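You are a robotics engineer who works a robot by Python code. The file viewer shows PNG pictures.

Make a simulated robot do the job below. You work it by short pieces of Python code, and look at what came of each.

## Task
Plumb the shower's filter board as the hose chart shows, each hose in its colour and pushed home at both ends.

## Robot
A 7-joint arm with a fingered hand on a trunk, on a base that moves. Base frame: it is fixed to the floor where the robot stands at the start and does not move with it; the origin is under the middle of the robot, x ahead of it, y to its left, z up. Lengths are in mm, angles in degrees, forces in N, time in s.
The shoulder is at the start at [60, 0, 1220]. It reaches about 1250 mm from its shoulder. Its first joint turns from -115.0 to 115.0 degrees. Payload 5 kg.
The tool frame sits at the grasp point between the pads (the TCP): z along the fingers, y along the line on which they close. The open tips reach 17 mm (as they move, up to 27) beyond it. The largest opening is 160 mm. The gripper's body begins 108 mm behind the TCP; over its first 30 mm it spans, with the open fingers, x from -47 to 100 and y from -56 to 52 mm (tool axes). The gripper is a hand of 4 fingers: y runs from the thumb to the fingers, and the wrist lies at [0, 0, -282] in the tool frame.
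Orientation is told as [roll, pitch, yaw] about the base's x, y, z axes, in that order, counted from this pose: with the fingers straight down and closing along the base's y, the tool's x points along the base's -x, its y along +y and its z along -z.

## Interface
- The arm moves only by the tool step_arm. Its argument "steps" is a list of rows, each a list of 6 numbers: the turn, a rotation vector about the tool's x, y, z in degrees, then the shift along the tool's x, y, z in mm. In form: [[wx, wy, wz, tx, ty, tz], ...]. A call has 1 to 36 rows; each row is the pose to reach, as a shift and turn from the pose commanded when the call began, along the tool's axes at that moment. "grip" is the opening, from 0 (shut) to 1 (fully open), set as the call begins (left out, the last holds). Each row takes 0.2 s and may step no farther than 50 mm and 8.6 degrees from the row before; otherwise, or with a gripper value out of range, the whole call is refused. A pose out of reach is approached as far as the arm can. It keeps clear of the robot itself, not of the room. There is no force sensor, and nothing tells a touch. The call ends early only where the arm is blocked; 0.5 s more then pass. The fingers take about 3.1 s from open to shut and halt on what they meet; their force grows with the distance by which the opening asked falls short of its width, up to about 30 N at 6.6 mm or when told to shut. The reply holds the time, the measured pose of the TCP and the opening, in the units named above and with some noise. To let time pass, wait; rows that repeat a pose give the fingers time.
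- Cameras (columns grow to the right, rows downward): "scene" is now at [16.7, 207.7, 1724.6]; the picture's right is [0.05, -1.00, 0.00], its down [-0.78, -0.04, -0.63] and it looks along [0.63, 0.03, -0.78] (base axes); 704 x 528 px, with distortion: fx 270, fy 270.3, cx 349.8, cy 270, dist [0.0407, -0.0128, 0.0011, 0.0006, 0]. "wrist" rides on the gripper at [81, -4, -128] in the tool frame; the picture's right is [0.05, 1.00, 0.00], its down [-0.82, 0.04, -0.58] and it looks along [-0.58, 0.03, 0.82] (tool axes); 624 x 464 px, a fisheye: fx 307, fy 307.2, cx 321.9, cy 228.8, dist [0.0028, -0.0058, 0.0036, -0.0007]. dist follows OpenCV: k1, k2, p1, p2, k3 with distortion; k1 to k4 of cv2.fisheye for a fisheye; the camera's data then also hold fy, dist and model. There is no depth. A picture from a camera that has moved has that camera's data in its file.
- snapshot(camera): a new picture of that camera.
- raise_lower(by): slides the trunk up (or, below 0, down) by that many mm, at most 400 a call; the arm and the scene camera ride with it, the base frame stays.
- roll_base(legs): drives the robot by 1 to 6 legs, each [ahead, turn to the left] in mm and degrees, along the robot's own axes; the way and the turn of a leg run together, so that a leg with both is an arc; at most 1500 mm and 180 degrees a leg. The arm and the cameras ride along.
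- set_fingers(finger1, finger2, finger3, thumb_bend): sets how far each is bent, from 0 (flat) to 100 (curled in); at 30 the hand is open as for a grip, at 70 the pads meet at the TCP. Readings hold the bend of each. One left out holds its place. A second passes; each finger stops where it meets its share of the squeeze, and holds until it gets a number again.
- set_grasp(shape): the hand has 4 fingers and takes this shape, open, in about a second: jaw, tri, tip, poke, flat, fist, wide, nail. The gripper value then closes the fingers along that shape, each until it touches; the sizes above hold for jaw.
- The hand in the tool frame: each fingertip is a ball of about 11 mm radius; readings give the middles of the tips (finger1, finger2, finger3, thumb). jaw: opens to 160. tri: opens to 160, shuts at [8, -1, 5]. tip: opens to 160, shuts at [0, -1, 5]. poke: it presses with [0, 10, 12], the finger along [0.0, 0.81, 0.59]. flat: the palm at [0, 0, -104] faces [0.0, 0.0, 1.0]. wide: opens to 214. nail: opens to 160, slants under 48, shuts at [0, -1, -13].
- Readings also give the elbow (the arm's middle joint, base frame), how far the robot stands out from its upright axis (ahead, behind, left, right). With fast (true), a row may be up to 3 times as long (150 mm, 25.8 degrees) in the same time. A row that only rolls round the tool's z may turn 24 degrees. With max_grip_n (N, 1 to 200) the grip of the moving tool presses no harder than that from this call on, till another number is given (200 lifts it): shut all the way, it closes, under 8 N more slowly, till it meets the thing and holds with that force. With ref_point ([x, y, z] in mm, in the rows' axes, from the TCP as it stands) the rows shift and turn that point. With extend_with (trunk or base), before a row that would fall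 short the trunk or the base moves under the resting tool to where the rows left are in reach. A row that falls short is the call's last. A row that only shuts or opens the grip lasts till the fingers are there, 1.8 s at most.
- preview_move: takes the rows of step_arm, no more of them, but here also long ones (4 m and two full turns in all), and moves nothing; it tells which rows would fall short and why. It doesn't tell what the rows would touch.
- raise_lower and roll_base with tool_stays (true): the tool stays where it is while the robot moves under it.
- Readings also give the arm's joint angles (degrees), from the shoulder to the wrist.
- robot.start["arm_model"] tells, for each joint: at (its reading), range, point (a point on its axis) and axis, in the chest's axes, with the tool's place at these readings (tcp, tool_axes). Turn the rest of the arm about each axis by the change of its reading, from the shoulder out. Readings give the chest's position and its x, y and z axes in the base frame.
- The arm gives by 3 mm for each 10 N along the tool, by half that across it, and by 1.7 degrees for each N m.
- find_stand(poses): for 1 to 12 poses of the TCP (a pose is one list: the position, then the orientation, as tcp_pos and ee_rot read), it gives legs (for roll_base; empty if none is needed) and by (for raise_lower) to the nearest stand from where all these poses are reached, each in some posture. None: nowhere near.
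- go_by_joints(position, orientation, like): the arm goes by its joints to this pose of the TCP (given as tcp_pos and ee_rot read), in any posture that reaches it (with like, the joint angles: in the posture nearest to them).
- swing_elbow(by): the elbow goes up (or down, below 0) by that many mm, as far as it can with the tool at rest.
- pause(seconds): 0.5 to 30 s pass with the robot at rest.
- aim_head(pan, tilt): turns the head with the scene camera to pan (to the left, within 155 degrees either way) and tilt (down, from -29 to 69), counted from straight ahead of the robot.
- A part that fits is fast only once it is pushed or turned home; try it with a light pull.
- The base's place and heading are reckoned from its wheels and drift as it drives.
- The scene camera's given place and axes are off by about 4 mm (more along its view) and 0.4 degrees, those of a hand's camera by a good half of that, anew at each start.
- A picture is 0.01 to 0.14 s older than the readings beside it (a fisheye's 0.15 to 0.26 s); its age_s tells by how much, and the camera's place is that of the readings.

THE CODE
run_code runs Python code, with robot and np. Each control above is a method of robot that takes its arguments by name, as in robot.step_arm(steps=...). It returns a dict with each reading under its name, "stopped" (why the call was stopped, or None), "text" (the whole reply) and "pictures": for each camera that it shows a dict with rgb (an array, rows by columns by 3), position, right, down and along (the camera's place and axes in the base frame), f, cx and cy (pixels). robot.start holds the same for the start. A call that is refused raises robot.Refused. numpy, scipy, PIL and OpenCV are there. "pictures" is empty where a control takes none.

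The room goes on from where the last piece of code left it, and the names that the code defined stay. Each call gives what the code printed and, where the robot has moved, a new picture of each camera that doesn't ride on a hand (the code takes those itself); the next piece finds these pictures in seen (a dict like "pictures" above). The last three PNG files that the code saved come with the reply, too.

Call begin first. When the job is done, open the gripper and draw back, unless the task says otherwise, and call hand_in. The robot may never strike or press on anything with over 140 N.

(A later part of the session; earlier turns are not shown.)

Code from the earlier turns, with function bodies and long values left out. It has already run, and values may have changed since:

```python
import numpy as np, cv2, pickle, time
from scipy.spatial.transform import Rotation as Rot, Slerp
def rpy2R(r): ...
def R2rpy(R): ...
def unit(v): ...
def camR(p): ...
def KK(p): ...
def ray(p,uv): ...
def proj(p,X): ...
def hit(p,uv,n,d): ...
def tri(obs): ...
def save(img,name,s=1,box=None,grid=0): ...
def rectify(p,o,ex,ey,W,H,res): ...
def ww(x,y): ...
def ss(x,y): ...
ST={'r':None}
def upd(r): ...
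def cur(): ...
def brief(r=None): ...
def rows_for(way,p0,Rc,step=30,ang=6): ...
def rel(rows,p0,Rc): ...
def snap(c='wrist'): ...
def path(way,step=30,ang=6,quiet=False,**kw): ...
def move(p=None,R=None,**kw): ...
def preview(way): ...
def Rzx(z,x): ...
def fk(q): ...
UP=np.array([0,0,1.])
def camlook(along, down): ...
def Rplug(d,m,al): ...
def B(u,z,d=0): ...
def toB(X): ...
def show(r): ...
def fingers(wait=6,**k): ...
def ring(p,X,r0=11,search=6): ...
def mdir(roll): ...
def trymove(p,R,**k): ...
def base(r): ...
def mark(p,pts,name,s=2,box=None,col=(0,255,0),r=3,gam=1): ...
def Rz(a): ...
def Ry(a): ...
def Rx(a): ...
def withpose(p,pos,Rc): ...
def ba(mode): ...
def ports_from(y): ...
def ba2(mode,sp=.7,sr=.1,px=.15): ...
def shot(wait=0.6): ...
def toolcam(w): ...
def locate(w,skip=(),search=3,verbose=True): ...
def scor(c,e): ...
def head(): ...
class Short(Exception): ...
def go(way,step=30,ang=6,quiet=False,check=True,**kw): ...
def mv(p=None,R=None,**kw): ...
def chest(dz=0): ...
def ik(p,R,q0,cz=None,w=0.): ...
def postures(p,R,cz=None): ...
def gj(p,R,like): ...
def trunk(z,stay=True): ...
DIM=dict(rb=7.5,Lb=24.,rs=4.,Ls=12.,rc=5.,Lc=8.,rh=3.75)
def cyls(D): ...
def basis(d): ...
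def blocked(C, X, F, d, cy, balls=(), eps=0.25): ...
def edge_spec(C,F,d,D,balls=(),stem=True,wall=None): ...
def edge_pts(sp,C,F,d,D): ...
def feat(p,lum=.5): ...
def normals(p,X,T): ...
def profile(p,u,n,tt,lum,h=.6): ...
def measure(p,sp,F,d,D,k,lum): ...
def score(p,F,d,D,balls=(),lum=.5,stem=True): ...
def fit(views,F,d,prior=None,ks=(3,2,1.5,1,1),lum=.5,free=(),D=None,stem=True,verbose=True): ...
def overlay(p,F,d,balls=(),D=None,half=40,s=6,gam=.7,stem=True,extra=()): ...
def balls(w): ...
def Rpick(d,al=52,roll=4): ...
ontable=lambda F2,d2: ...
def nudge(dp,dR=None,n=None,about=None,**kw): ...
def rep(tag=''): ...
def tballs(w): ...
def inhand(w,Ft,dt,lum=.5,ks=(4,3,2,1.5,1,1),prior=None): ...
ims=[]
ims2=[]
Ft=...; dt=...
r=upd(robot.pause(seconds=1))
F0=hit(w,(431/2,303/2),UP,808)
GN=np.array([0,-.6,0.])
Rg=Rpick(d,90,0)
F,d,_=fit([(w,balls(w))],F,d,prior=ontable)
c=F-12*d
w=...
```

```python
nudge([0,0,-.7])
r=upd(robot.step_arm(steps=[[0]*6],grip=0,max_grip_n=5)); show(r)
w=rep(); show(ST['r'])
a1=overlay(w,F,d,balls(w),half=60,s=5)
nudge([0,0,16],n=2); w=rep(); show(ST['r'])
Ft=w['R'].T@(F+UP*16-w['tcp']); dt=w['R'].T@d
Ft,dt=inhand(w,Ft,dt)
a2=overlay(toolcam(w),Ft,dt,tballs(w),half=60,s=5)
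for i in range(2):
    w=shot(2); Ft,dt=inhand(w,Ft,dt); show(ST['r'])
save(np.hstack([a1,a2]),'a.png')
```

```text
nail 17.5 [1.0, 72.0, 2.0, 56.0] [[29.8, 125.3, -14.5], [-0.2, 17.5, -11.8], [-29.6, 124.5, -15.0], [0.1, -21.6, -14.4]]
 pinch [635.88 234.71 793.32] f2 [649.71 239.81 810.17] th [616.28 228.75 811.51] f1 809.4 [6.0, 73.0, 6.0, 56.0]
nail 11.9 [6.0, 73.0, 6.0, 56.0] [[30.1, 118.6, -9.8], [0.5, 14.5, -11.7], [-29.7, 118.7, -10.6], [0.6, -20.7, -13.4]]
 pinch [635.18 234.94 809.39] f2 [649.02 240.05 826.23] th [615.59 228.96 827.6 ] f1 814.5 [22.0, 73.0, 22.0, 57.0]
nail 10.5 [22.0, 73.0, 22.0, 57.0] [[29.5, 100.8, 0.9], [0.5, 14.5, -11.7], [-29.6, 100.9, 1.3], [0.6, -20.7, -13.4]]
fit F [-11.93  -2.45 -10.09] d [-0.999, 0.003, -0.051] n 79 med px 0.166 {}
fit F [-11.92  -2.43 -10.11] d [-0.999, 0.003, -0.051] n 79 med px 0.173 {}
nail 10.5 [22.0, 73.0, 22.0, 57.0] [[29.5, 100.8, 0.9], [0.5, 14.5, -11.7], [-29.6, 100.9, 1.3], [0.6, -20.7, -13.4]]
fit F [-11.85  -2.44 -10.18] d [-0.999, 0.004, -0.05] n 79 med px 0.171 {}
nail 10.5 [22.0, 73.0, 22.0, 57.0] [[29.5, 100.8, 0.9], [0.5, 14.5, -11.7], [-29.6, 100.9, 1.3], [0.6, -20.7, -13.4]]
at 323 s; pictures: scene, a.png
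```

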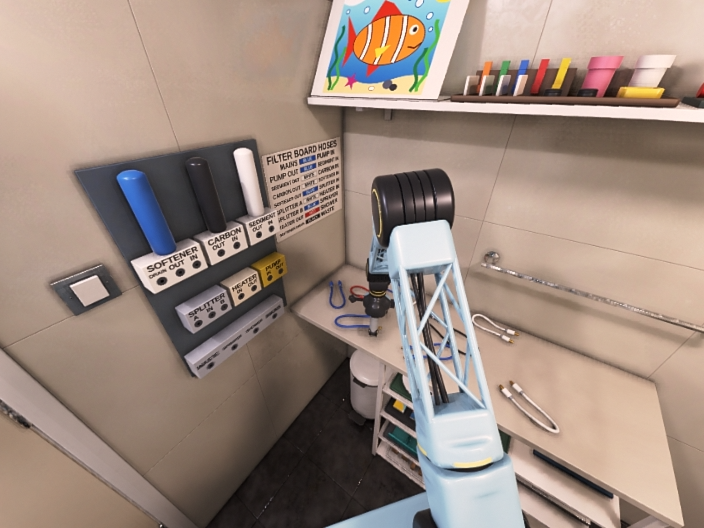

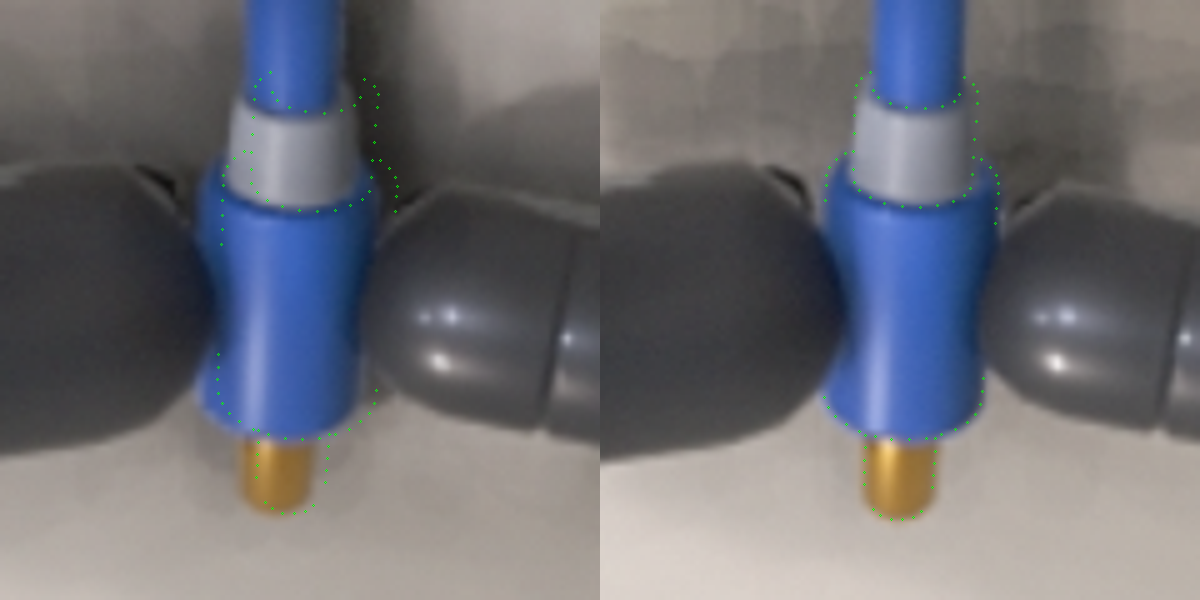

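```python
ims=[];ims2=[]
def gap(): t=np.array(ST['r']['fingertips']); return np.linalg.norm(t[1]-t[3])
for tgt in ([636,240,870],[630,260,950],[620,280,1040]):
    mv(tgt,step=10); w=shot(1.5); show(ST['r'])
    if gap()<28: print('lost'); break
    Ft,dt=inhand(w,Ft,dt)
    ims.append(overlay(toolcam(w),Ft,dt,tballs(w),half=50,s=4))
    h=head(); c=proj(h,[640,280,900]).astype(int); ims2.append(mark(h,[],None,2.5,(c[0]-80,c[1]-110,c[0]+80,c[1]+90)))
save(np.vstack([np.hstack(ims),np.hstack(ims2)]),'a.png'); save(w['rgb'],'b.png',1.5)
```

```text
t 324.4 pos [636.4 239.  869.8] rot [  0.6   0.2 -71.5] open 7.6 q [  1.7  35.8  -9.  102.3   7.9  42.   11.7] elbow [ 343.7   65.  1462.6] chestz 1081.1 stop None
nail 0.1 [17.0, 76.0, 16.0, 86.0] [[30.7, 107.1, -2.0], [0.4, 5.7, -12.2], [-29.9, 107.9, -2.4], [-0.1, -13.3, -13.6]]
lost
Traceback (most recent call last):
  File "code43", line 9, in <module>
    save(np.vstack([np.hstack(ims),np.hstack(ims2)]),'a.png'); save(w['rgb'],'b.png',1.5)
                    ~~~~~~~~~^^^^^
ValueError: need at least one array to concatenate
at 326 s; pictures: scene
```

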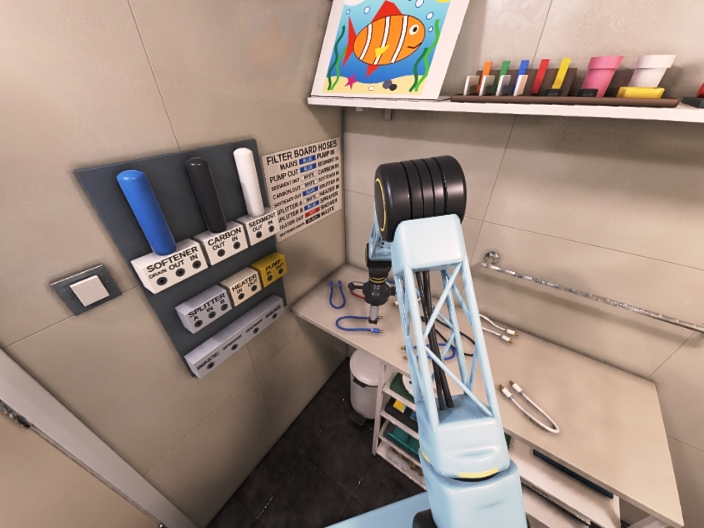

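```python
w=shot(); save((255*(w['rgb']/255.)**.7).astype(np.uint8),'a.png',2,grid=50)
h=head(); c=proj(h,[640,280,830]).astype(int); mark(h,[],'b.png',7,(c[0]-60,c[1]-50,c[0]+60,c[1]+40)); print(ST['r']['text'])
```

```text
clock: 326.5
tcp_pos: [636.6, 239.0, 869.7]
ee_rot: [0.6, 0.2, -71.5]
opening: 0.1
shape: nail
bend: [23.0, 76.0, 19.0, 86.0]
fingertips: [[30.2, 100.0, 1.6], [0.4, 5.7, -12.2], [-30.5, 105.2, 0.3], [-0.1, -13.3, -13.6]]
joint angles: [1.7, 35.8, -9.0, 102.3, 7.9, 42.0, 11.7]
elbow: [343.7, 65.0, 1462.6]
trunk travel left (down, up): [-436.0, 554.0]
robot x, y, heading: [59.1, -203.4, 45.3]
stands out: [841.0, 310.0, 350.0, 350.0]
chest position: [58.2, -203.9, 1081.1]
chest axes: [[0.7048, 0.7094, -0.0001], [-0.7094, 0.7048, 0.0], [0.0, 0.0001, 1.0]]
head pan, tilt: [-15.0, 35.0]
at 327 s; pictures: scene, a.png, b.png
```

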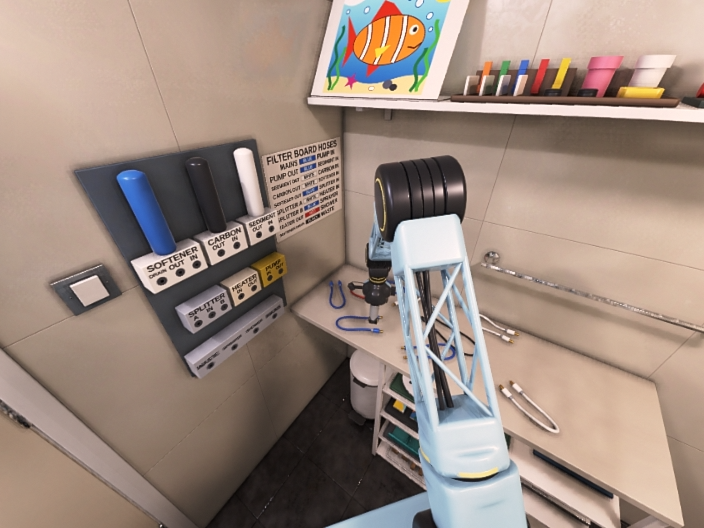

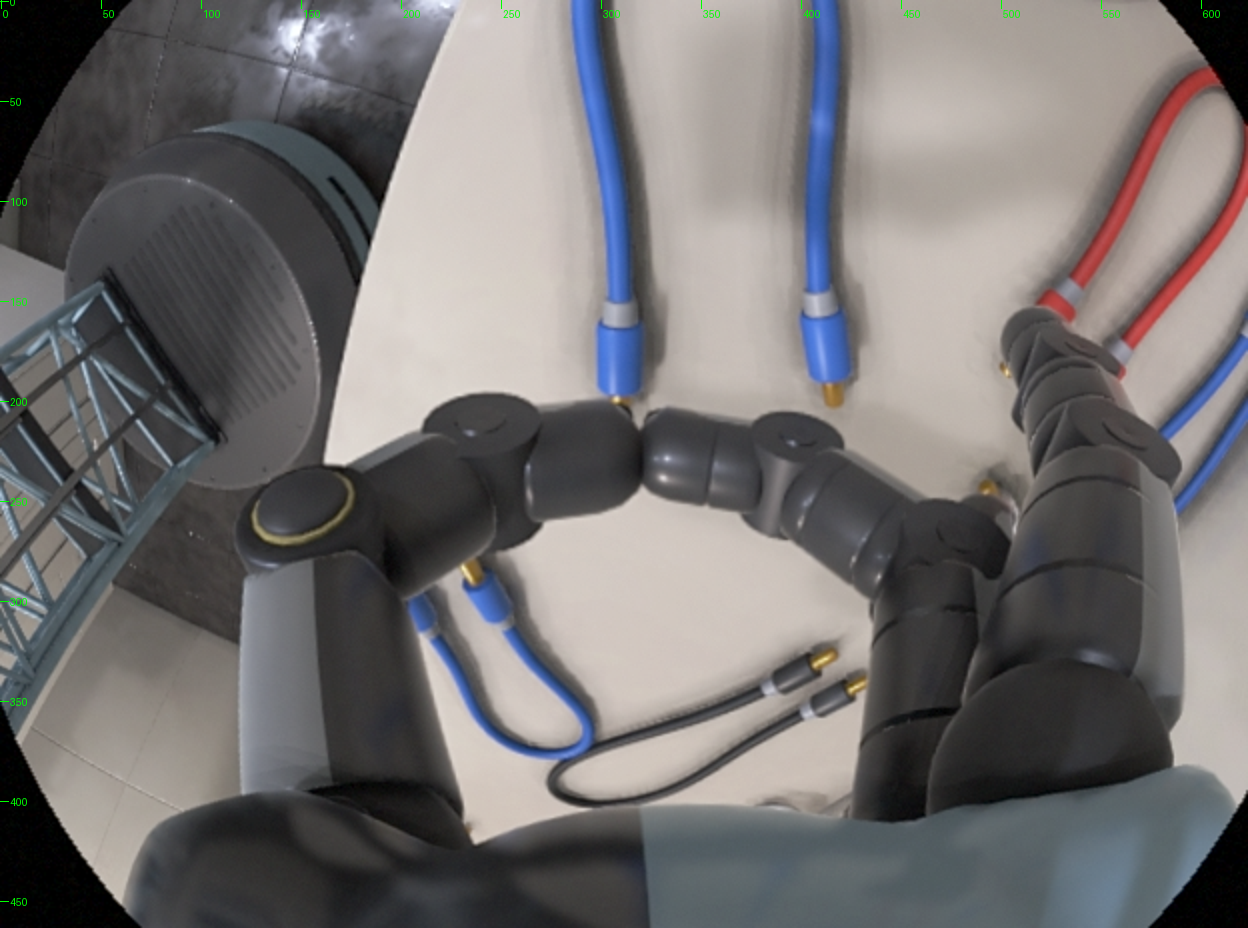

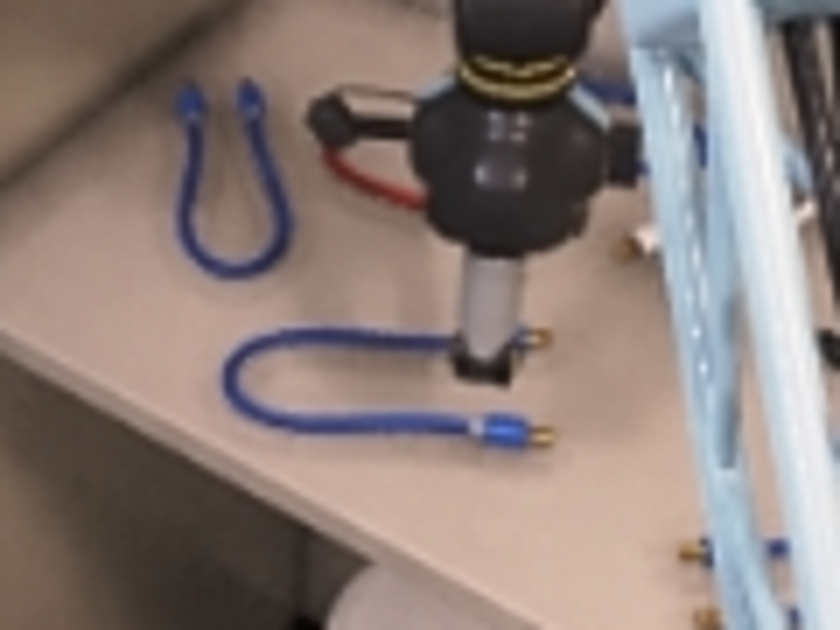

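```python
def grip(g,n=1,**k):
    r=upd(robot.step_arm(steps=[[0]*6]*n,grip=float(g),**k)); return r
def nail_down(F,d,s=12,lum=.5,op=28):
    grip(op/160,3,max_grip_n=200); upd(robot.pause(seconds=.8))
    Rg=Rpick(d,90,0); c=F-s*d; c[2]=825
    mv(c-Rg@GN,Rg,step=20,quiet=True)
    w=shot(); F,d,_=fit([(w,balls(w))],F,d,prior=ontable,lum=lum,ks=(4,3,2,1,1))
    c=F-s*d; c[2]=804
    nudge(c-(w['tcp']+w['R']@GN),n=3); w=shot()
    c[2]=798.3
    nudge(c-(w['tcp']+w['R']@GN),n=2); w=rep()
    return F,d,w
F,d,_=fit([(w,())],hit(w,(310,194),UP,808),d,prior=ontable,ks=(6,4,3,2,1,1))
F,d,w=nail_down(F,d)
r=grip(0,max_grip_n=5); upd(robot.pause(seconds=.6)); show(ST['r'])
Ft=np.array([-12,-2,-10.]); dt=np.array([-1.,0,0]); ims=[]
for i in range(8):
    nudge([0,0,8]); w=shot(); print(round(w['tcp'][2]),end=' '); show(ST['r'])
    if gap()<28: print('lost'); break
    Ft,dt=inhand(w,Ft,dt)
    ims.append(overlay(toolcam(w),Ft,dt,tballs(w),half=50,s=3))
    if gap()<33.5 or abs(Ft[2]+10)>3: break
while len(ims)<8: ims.append(ims[0]*0)
save(np.vstack([np.hstack(ims[:4]),np.hstack(ims[4:])]),'a.png')
```

```text
fit F [636.61 216.46 808.17] d [0.344, -0.939, 0.013] n 104 med px 0.116 {}
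fit F [636.62 216.51 808.5 ] d [0.348, -0.938, 0.009] n 102 med px 0.167 {}
 pinch [633.39 227.76 793.9 ] f2 [656.95 235.91 811.37] th [608.37 218.82 813.04] f1 814.1 [2.0, 68.0, 2.0, 53.0]
nail 12.8 [7.0, 73.0, 6.0, 57.0] [[30.2, 119.1, -11.0], [-0.7, 14.9, -11.5], [-30.0, 120.4, -9.6], [-0.8, -19.6, -13.7]]
808 nail 11.4 [20.0, 73.0, 18.0, 57.0] [[29.7, 104.3, -0.1], [-0.7, 14.9, -11.5], [-30.2, 105.9, -0.2], [-0.8, -19.6, -13.7]]
fit F [-11.51  -1.46 -10.29] d [-0.999, -0.002, -0.044] n 78 med px 0.191 {}
815 nail 11.4 [23.0, 73.0, 17.0, 57.0] [[29.8, 100.3, 1.8], [-0.7, 14.9, -11.5], [-29.9, 106.2, -1.1], [-0.8, -19.6, -13.7]]
fit F [-11.75  -1.42 -10.19] d [-0.998, -0.0, -0.066] n 78 med px 0.176 {}
822 nail 11.4 [23.0, 73.0, 22.0, 57.0] [[29.8, 100.3, 1.8], [-0.7, 14.9, -11.5], [-30.1, 99.7, 1.9], [-0.8, -19.6, -13.7]]
fit F [-11.73  -1.39 -10.46] d [-0.996, 0.001, -0.091] n 78 med px 0.198 {}
831 nail 11.4 [23.0, 73.0, 22.0, 57.0] [[29.8, 100.3, 1.8], [-0.7, 14.9, -11.5], [-30.1, 99.7, 1.9], [-0.8, -19.6, -13.7]]
fit F [-11.62  -1.38 -10.82] d [-0.994, 0.001, -0.108] n 78 med px 0.198 {}
839 nail 0.0 [1.0, 75.0, 3.0, 85.0] [[29.4, 123.6, -14.9], [0.0, 7.9, -10.6], [-29.9, 124.6, -14.2], [-0.5, -13.8, -13.8]]
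lost
at 341 s; pictures: scene, a.png
```

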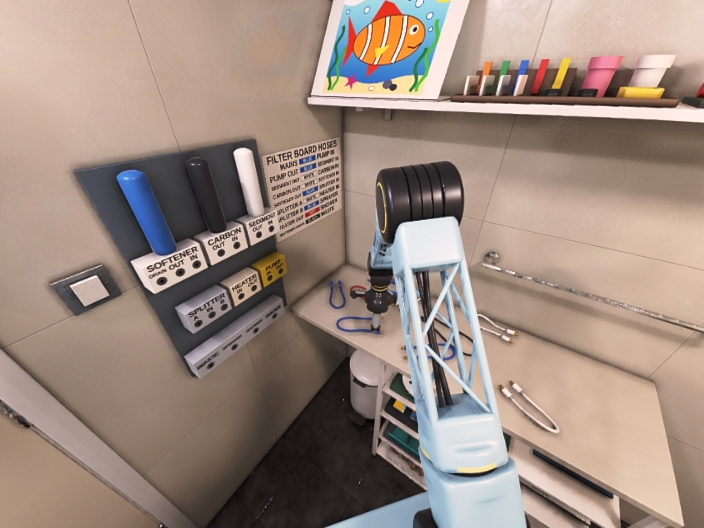

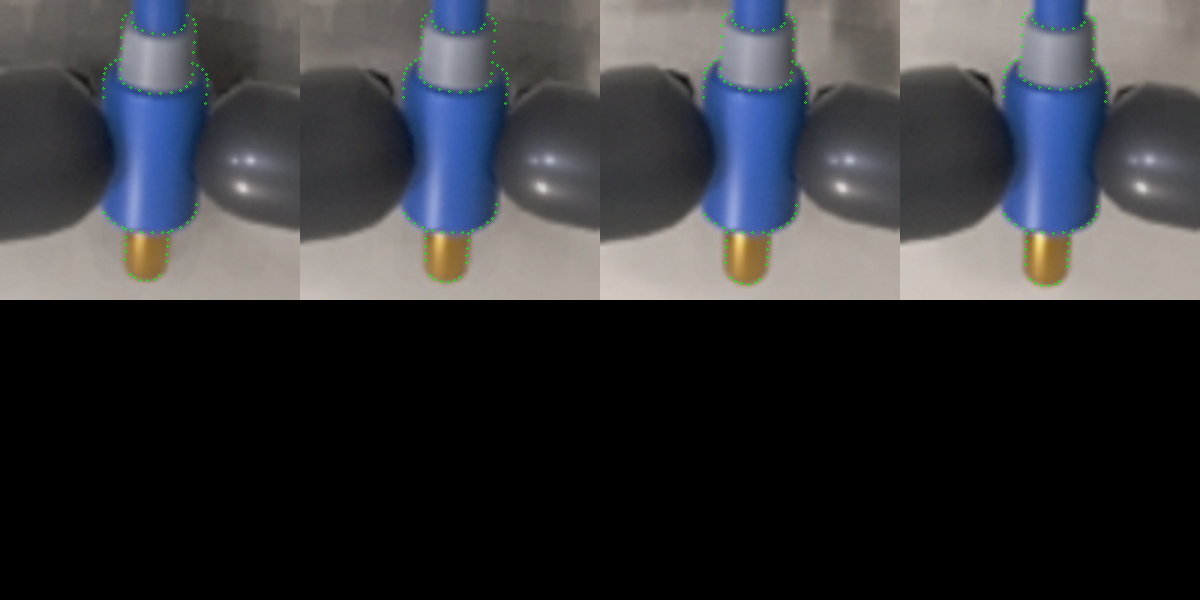

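```python
def refind(F,d,lum=.5,R=18):
    """coarse search for a plug lying on the bench near F"""
    w=shot(); best=[]; az=np.arctan2(d[1],d[0])
    for da in np.radians([-16,-8,0,8,16]):
        d2=np.array([np.cos(az+da),np.sin(az+da),0]); sp=edge_spec(w['position'],F,d2,DIM); X,T=edge_pts(sp,w['position'],F,d2,DIM)
        for dx in np.arange(-R,R+1,1.5):
            for dy in np.arange(-R,R+1,1.5):
                o=np.array([dx,dy,0]); u,n=normals(w,X+o,T)
                best.append((np.sqrt(profile(w,u,n,np.array([0.]),lum,1.5)).mean(),F+o,d2))
    b=max(best,key=lambda a:a[0])
    F,d,_=fit([(w,balls(w))],b[1],b[2],prior=ontable,lum=lum,ks=(3,2,1,1)); return F,d,w
grip(28/160,3,max_grip_n=200); nudge([0,0,15])
F,d,w=refind(F,d); save(overlay(w,F,d,half=70,s=4),'b.png')
F,d,w=nail_down(F,d)
r=grip(0,max_grip_n=5); upd(robot.pause(seconds=.6)); show(ST['r'])
Ft=np.array([-12,-2,-10.]); dt=np.array([-1.,0,0]); ims=[]
for i in range(12):
    if i==1: grip(0,max_grip_n=18)
    else: nudge([0,0,7])
    w=shot(); print(round(w['tcp'][2]),end=' '); show(ST['r'])
    if gap()<26: print('lost'); break
    Ft,dt=inhand(w,Ft,dt)
    ims.append(overlay(toolcam(w),Ft,dt,tballs(w),half=50,s=3))
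while len(ims)<12: ims.append(ims[0]*0)
save(np.vstack([np.hstack(ims[:4]),np.hstack(ims[4:8]),np.hstack(ims[8:])]),'a.png')
```

```text
fit F [633.82 211.1  808.23] d [0.349, -0.937, 0.009] n 104 med px 0.136 {}
fit F [633.99 211.78 808.42] d [0.347, -0.938, 0.011] n 102 med px 0.18 {}
 pinch [630.02 222.07 793.38] f2 [652.72 230.55 810.04] th [604.36 212.85 812.33] f1 813.5 [1.0, 68.0, 2.0, 53.0]
nail 13.0 [6.0, 73.0, 5.0, 57.0] [[29.3, 120.4, -10.5], [0.2, 14.7, -12.4], [-28.9, 118.6, -10.5], [0.6, -20.1, -15.8]]
808 nail 11.6 [20.0, 73.0, 19.0, 57.0] [[29.9, 104.6, 0.7], [0.1, 14.9, -12.1], [-30.5, 104.4, -0.3], [0.6, -19.8, -13.7]]
fit F [-11.04  -1.66 -10.46] d [-0.999, -0.012, -0.039] n 78 med px 0.195 {}
809 nail 10.1 [22.0, 73.0, 23.0, 58.0] [[29.8, 101.5, 1.3], [0.8, 13.9, -12.6], [-29.2, 100.8, 1.9], [0.3, -18.0, -15.5]]
fit F [-11.36  -1.42 -10.55] d [-0.999, -0.008, -0.046] n 74 med px 0.191 {}
813 nail 10.1 [25.0, 73.0, 26.0, 58.0] [[30.1, 96.9, 3.2], [0.8, 13.9, -12.6], [-30.6, 96.1, 3.4], [0.3, -18.0, -15.5]]
fit F [-11.64  -1.39 -10.23] d [-0.998, -0.01, -0.056] n 73 med px 0.211 {}
820 nail 10.1 [26.0, 73.0, 27.0, 58.0] [[29.2, 96.5, 4.0], [0.8, 13.9, -12.6], [-29.0, 94.7, 4.5], [0.3, -18.0, -15.5]]
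fit F [-12.02  -1.32  -9.83] d [-0.998, -0.005, -0.067] n 73 med px 0.216 {}
827 nail 10.1 [26.0, 73.0, 27.0, 58.0] [[29.2, 96.5, 4.0], [0.8, 13.9, -12.6], [-29.0, 94.7, 4.5], [0.3, -18.0, -15.5]]
fit F [-11.91  -1.32 -10.03] d [-0.997, -0.005, -0.072] n 73 med px 0.251 {}
834 nail 10.1 [26.0, 73.0, 27.0, 58.0] [[29.2, 96.5, 4.0], [0.8, 13.9, -12.6], [-29.0, 94.7, 4.5], [0.3, -18.0, -15.5]]
fit F [-11.7   -1.34 -10.33] d [-0.997, -0.003, -0.071] n 74 med px 0.242 {}
841 nail 10.1 [26.0, 73.0, 27.0, 58.0] [[29.2, 96.5, 4.0], [0.8, 13.9, -12.6], [-29.0, 94.7, 4.5], [0.3, -18.0, -15.5]]
fit F [-11.79  -1.31 -10.27] d [-0.997, -0.002, -0.08] n 74 med px 0.239 {}
848 nail 10.1 [26.0, 73.0, 27.0, 58.0] [[29.2, 96.5, 4.0], [0.8, 13.9, -12.6], [-29.0, 94.7, 4.5], [0.3, -18.0, -15.5]]
fit F [-11.7   -1.31 -10.42] d [-0.997, -0.002, -0.083] n 74 med px 0.238 {}
855 nail 10.1 [26.0, 73.0, 27.0, 58.0] [[29.2, 96.5, 4.0], [0.8, 13.9, -12.6], [-29.0, 94.7, 4.5], [0.3, -18.0, -15.5]]
fit F [-11.84  -1.28 -10.32] d [-0.996, -0.001, -0.09] n 74 med px 0.269 {}
861 nail 9.3 [27.0, 73.0, 27.0, 58.0] [[29.4, 94.7, 3.8], [0.8, 13.9, -12.6], [-29.0, 94.7, 4.5], [0.3, -18.0, -15.5]]
fit F [-11.61  -1.5  -10.54] d [-0.996, -0.005, -0.092] n 74 med px 0.252 {}
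869 nail 9.3 [27.0, 73.0, 27.0, 58.0] [[29.4, 94.7, 3.8], [0.8, 13.9, -12.6], [-29.0, 94.7, 4.5], [0.3, -18.0, -15.5]]
fit F [-11.65  -1.5  -10.5 ] d [-0.996, -0.004, -0.093] n 74 med px 0.267 {}
875 nail 9.3 [27.0, 73.0, 27.0, 58.0] [[29.4, 94.7, 3.8], [0.8, 13.9, -12.6], [-29.0, 94.7, 4.5], [0.3, -18.0, -15.5]]
fit F [-11.54  -1.5  -10.64] d [-0.996, -0.004, -0.092] n 74 med px 0.249 {}
at 366 s; pictures: scene, b.png, a.png
```

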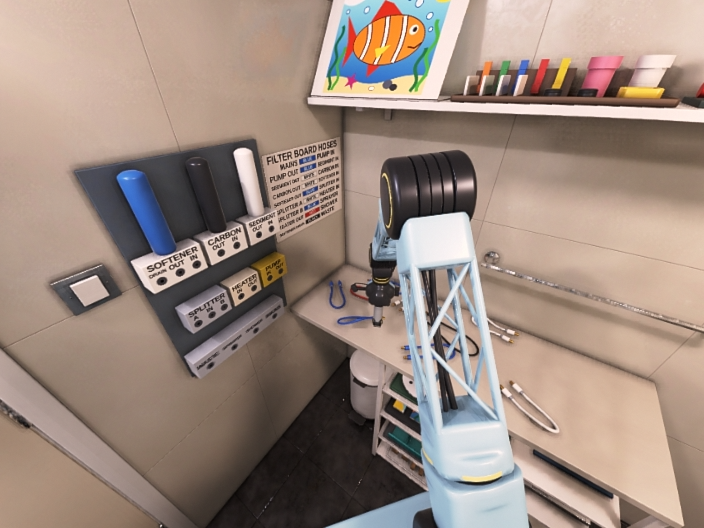

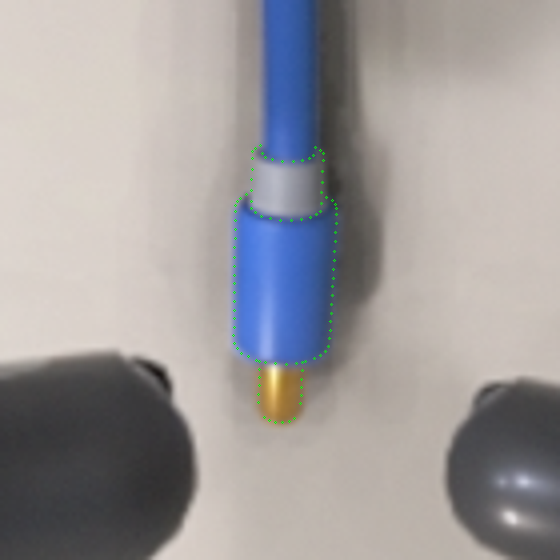

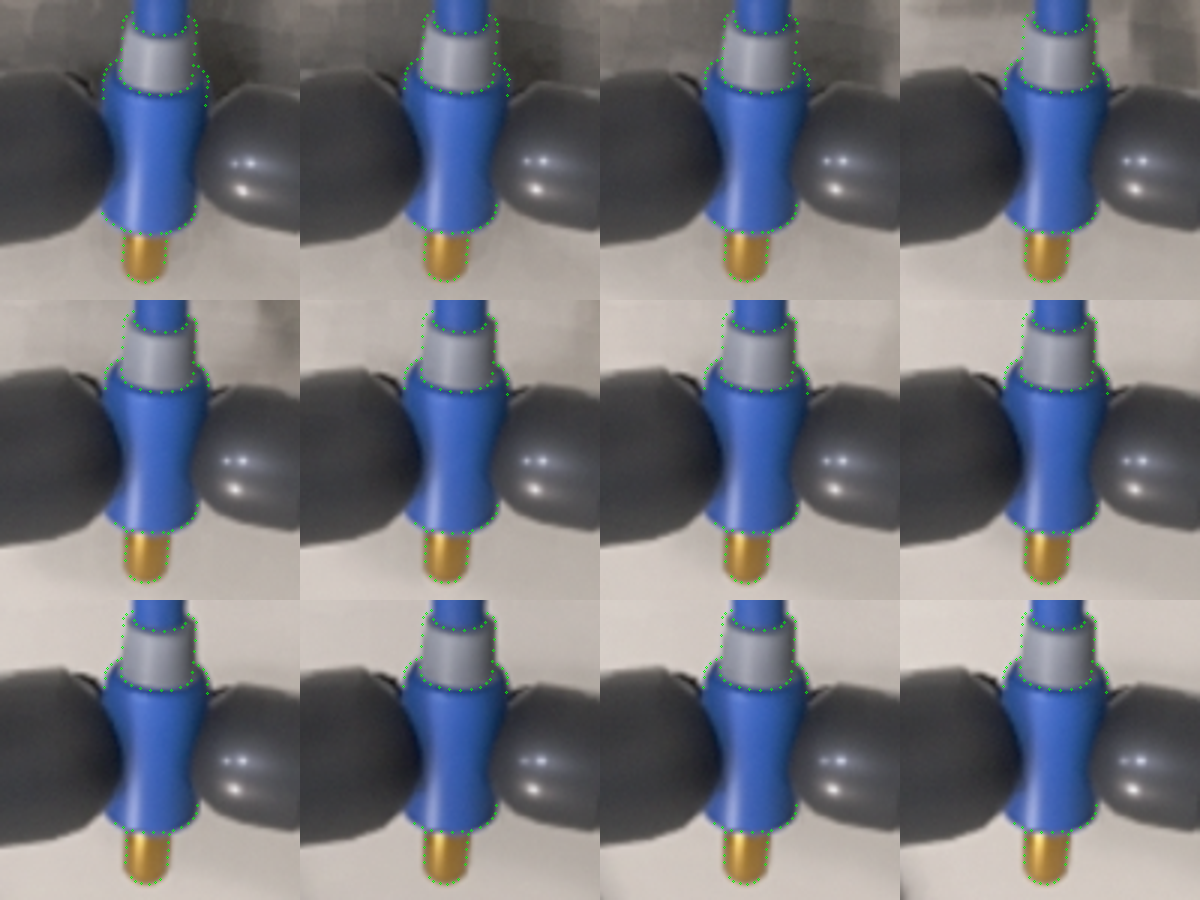

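```python
ims=[];ims2=[]
for tgt in ([645,240,940],[665,260,1020],[680,270,1100],[680,280,1170]):
    mv(tgt,step=10,quiet=True); w=shot(1); show(ST['r'])
    if gap()<26: print('lost'); break
    Ft,dt=inhand(w,Ft,dt)
    ims.append(cv2.resize(w['rgb'],(400,297)))
    h=head(); c=proj(h,[660,280,950]).astype(int); ims2.append(mark(h,[],None,2.5,(c[0]-80,c[1]-100,c[0]+80,c[1]+80)))
if ims: save(np.vstack([np.hstack(ims),np.hstack(ims2)]),'a.png')
```

```text
nail 9.3 [27.0, 73.0, 27.0, 58.0] [[29.4, 94.7, 3.8], [0.8, 13.9, -12.6], [-29.0, 94.7, 4.5], [0.3, -18.0, -15.5]]
fit F [-11.66  -1.5  -10.53] d [-0.995, -0.003, -0.101] n 74 med px 0.26 {}
nail 9.2 [27.0, 73.0, 27.0, 58.0] [[29.4, 94.7, 3.8], [0.8, 13.9, -12.6], [-29.0, 94.7, 4.5], [0.3, -18.0, -15.5]]
fit F [-11.73  -1.52 -10.67] d [-0.992, -0.0, -0.123] n 74 med px 0.246 {}
nail 9.2 [27.0, 73.0, 27.0, 58.0] [[29.4, 94.7, 3.8], [0.8, 13.9, -12.6], [-29.0, 94.7, 4.5], [0.3, -18.0, -15.5]]
fit F [-11.59  -1.56 -10.77] d [-0.992, 0.0, -0.123] n 74 med px 0.312 {}
nail 9.6 [27.0, 73.0, 27.0, 58.0] [[29.4, 94.7, 3.8], [0.8, 13.9, -12.6], [-29.0, 94.7, 4.5], [0.3, -18.0, -15.5]]
fit F [-11.88  -1.44 -10.37] d [-0.991, 0.003, -0.133] n 74 med px 0.294 {}
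at 380 s; pictures: scene, a.png
```

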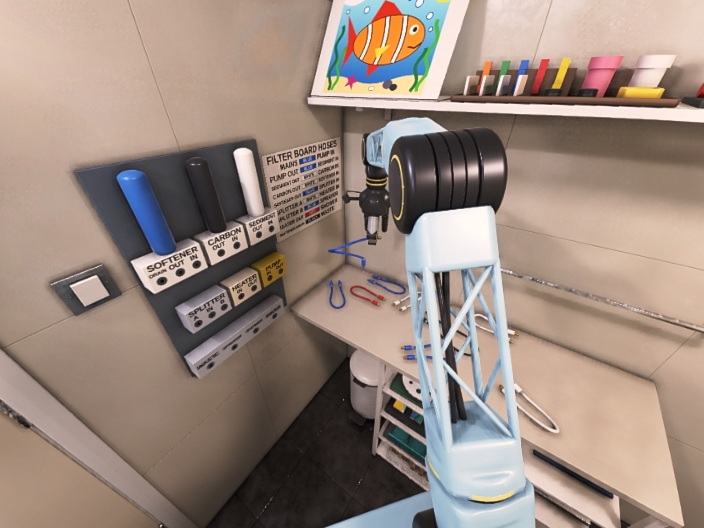

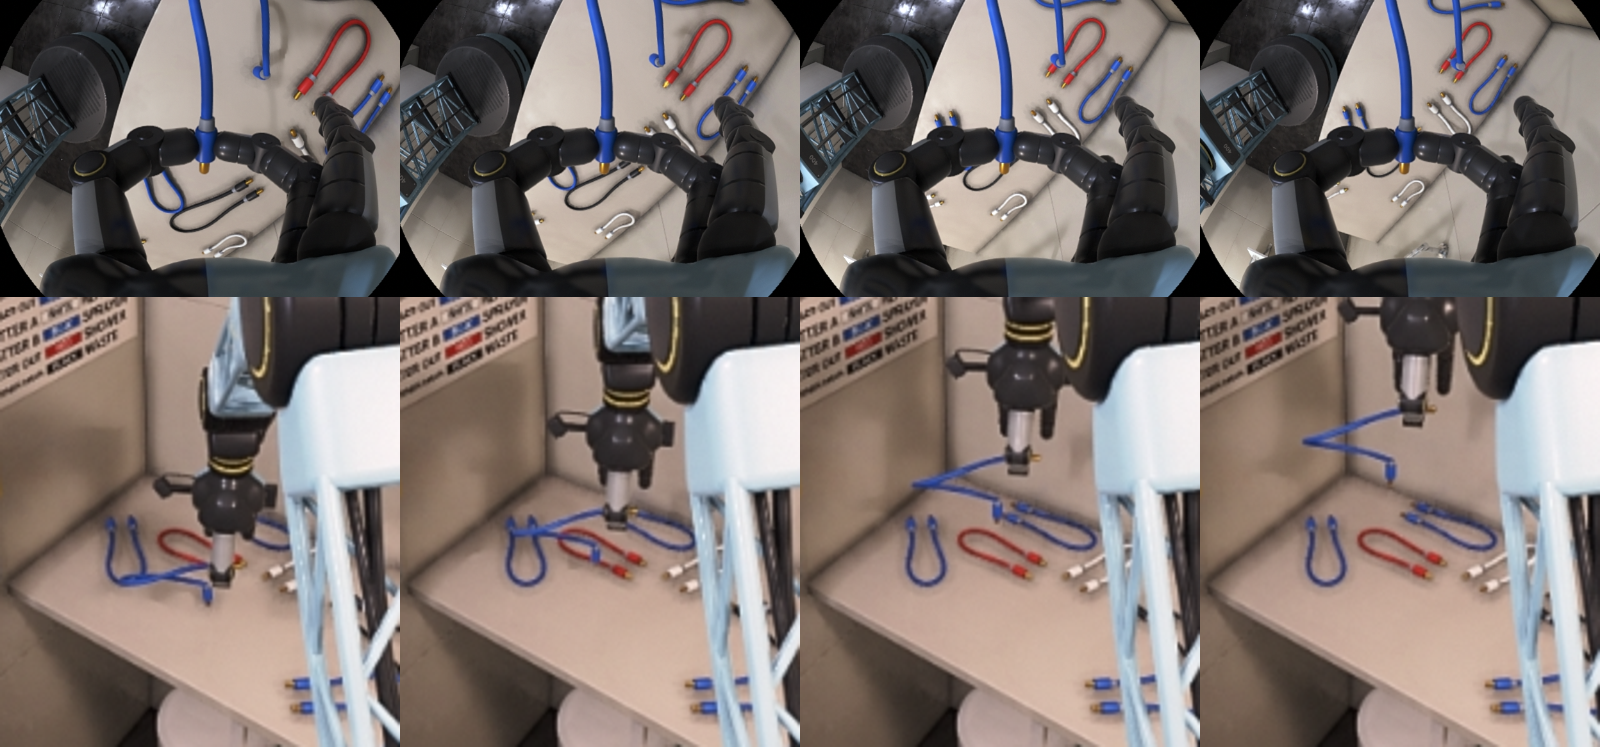

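```python
w=shot(); save((255*(w['rgb']/255.)**.7).astype(np.uint8),'a.png',5,(280,0,480,180),20)
h=head(); c=proj(h,[660,330,1120]).astype(int); save(h['rgb'],'b.png',10,(c[0]-45,c[1]-35,c[0]+45,c[1]+45),10)
```

```text
at 382 s; pictures: scene, a.png, b.png
```

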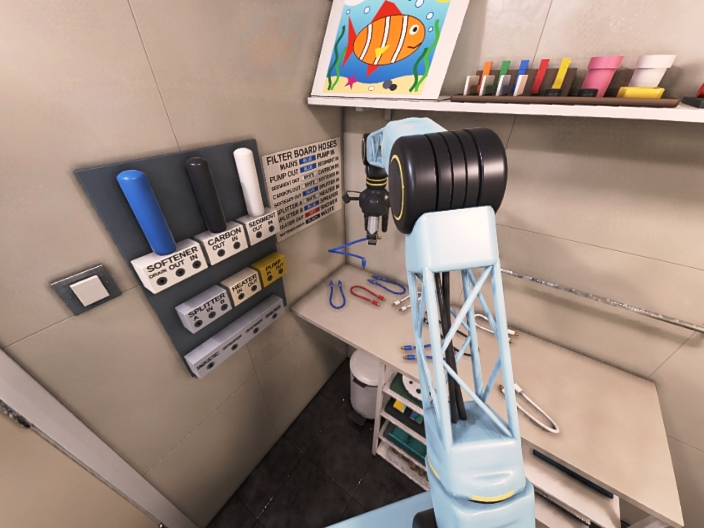

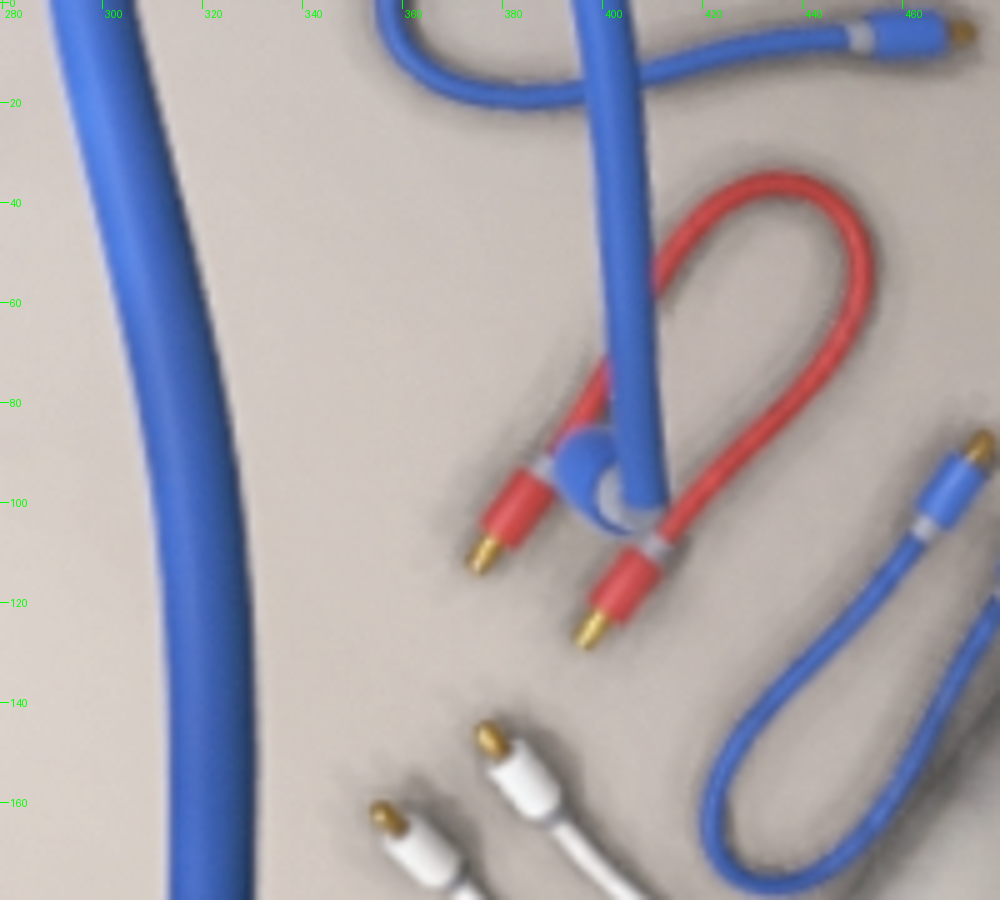

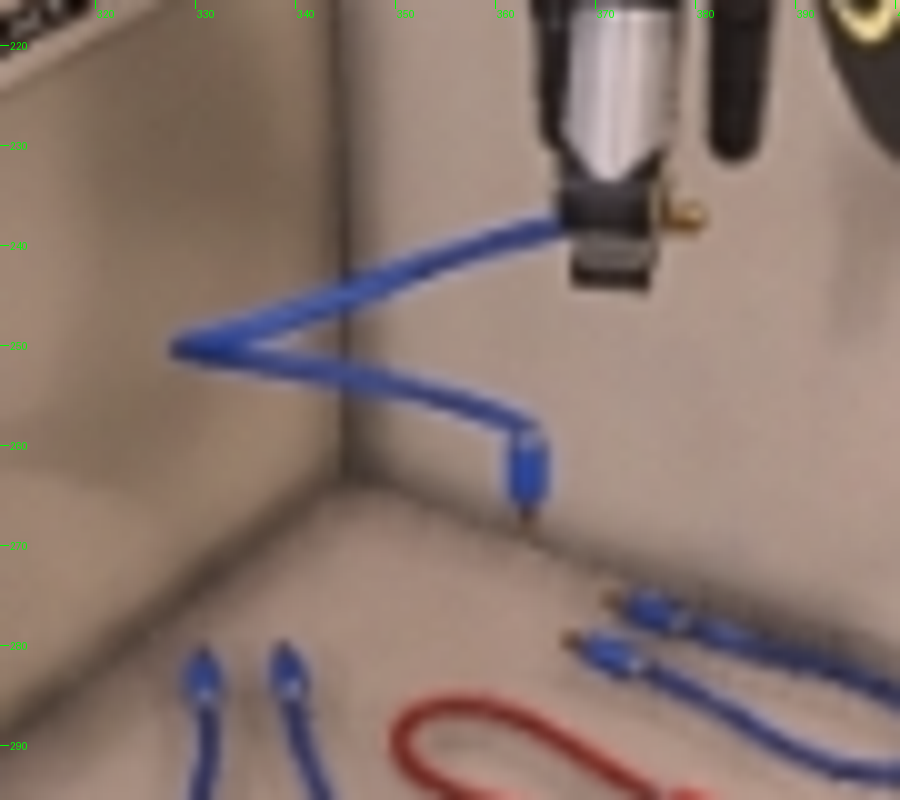

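```python
J,e=tri([(w,(407,102)),(h,(363,258.8))]); print('joint',J,e)
A_F=w['tcp']+w['R']@Ft; A_d=w['R']@Ft*0+w['R']@dt; dh=unit(A_d*[1,1,0]); lf=np.cross(UP,dh)
print('A front',A_F,A_d,'B joint rel (fwd,left,up)',(J-A_F)@dh,(J-A_F)@lf,(J-A_F)[2])
ap=hit(h,(328.5,250),lf,(A_F+lf*30)@lf); print('apex',(ap-A_F)@dh,(ap-A_F)[2])
# roll the hand so that the U stands upright, and back
p0,R0_=cur(); ims=[]
def rot(ax,a): return Rot.from_rotvec(unit(ax)*a,degrees=True).as_matrix()
mv([620,250,1130],rot(UP,60)@R0_,step=15,ang=4); w=shot(1); Ft,dt=inhand(w,Ft,dt); h=head()
c=proj(h,cur()[0]).astype(int); save(h['rgb'],'a.png',7,(c[0]-70,c[1]-40,c[0]+50,c[1]+70),10); save(w['rgb'],'b.png',1.5,grid=50)
```

```text
joint [ 728.03  338.09 1050.34] [2.08 0.45]
A front [ 681.31  268.36 1181.78] [ 0.35 -0.93  0.14] B joint rel (fwd,left,up) -48.6582277103803 68.39271202015823 -131.44133448900357
apex -174.5526112809278 -82.06648272259076
t 385.8 pos [ 620.   250.1 1129.3] rot [-0.2 -0.2 -9.1] open 9.6 q [  8.   20.6   1.4  90.1  -0.9  69.3 -41.9] elbow [ 270.3  -31.2 1533.9] chestz 1081.1 stop None
fit F [-11.48  -1.52 -10.81] d [-0.991, -0.001, -0.134] n 74 med px 0.269 {}
at 387 s; pictures: scene, a.png, b.png
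```

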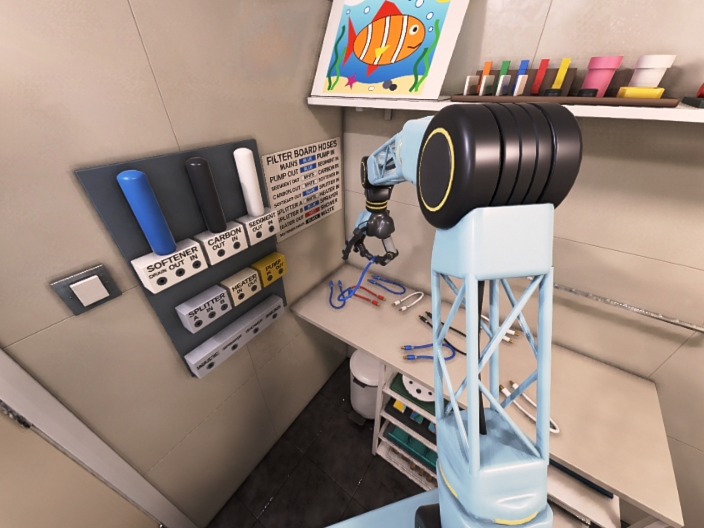

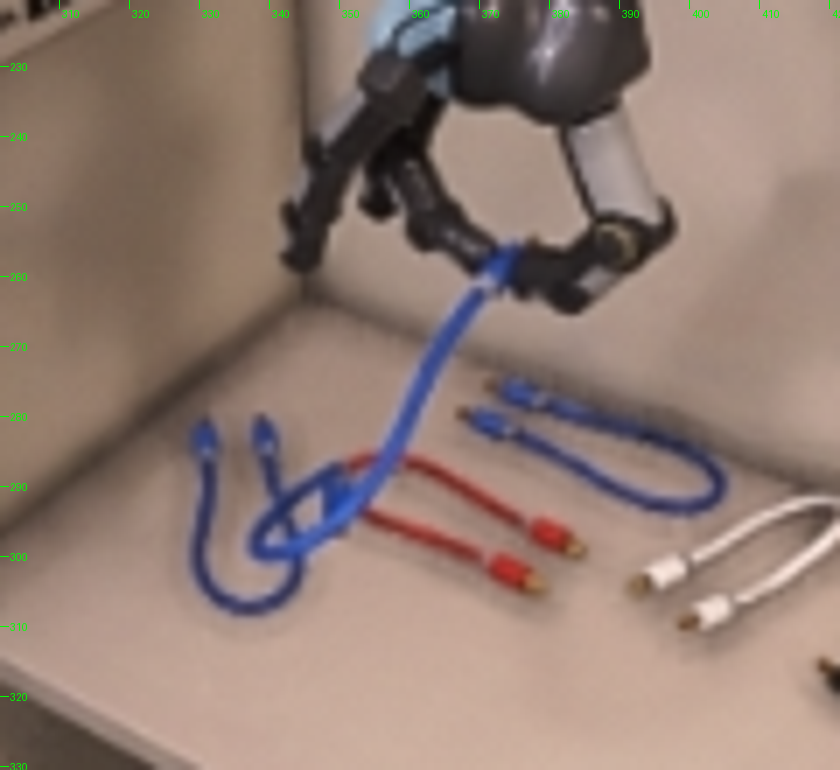

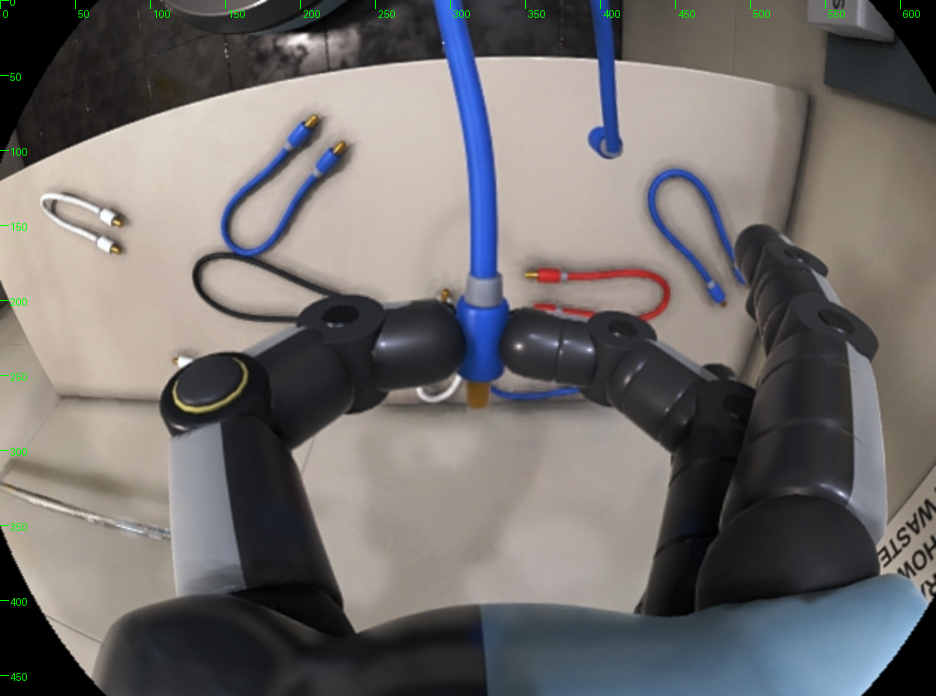

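```python
da=unit([.64,.77,0])
way=[(np.array([680,230,1130.]),Rplug(da,UP,90)),(np.array([720,280,1100.]),Rplug(da,np.cross(UP,da),90))]
print(preview(way))
go(way,step=15,ang=3); w=shot(1.5); show(ST['r']); Ft,dt=inhand(w,Ft,dt); h=head()
c=proj(h,cur()[0]).astype(int); save(h['rgb'],'a.png',7,(c[0]-70,c[1]-40,c[0]+50,c[1]+90),10); save(w['rgb'],'b.png',1.5,grid=50)
```

```text
every row is in reach
fingertips at the last pose, as now bent (base frame): [[705.0, 253.0, 1006.0], [710.0, 287.0, 1087.0], [743.0, 300.0, 1006.0], [709.0, 289.0, 1119.0]]
t 397.7 pos [ 721.2  281.2 1100.1] rot [-90.1   0.   50.5] open 9.0 q [-23.   46.8 -16.5  90.  -77.3  85.9 -45.5] elbow [ 258.3  195.  1390.8] chestz 1080.7 stop None
nail 8.9 [27.0, 73.0, 27.0, 58.0] [[29.4, 94.7, 3.8], [0.1, 12.7, -12.5], [-29.0, 94.7, 4.5], [0.2, -18.1, -13.7]]
fit F [-11.59  -1.67  -9.64] d [-0.993, -0.031, -0.117] n 72 med px 0.304 {}
at 399 s; pictures: scene, a.png, b.png
```

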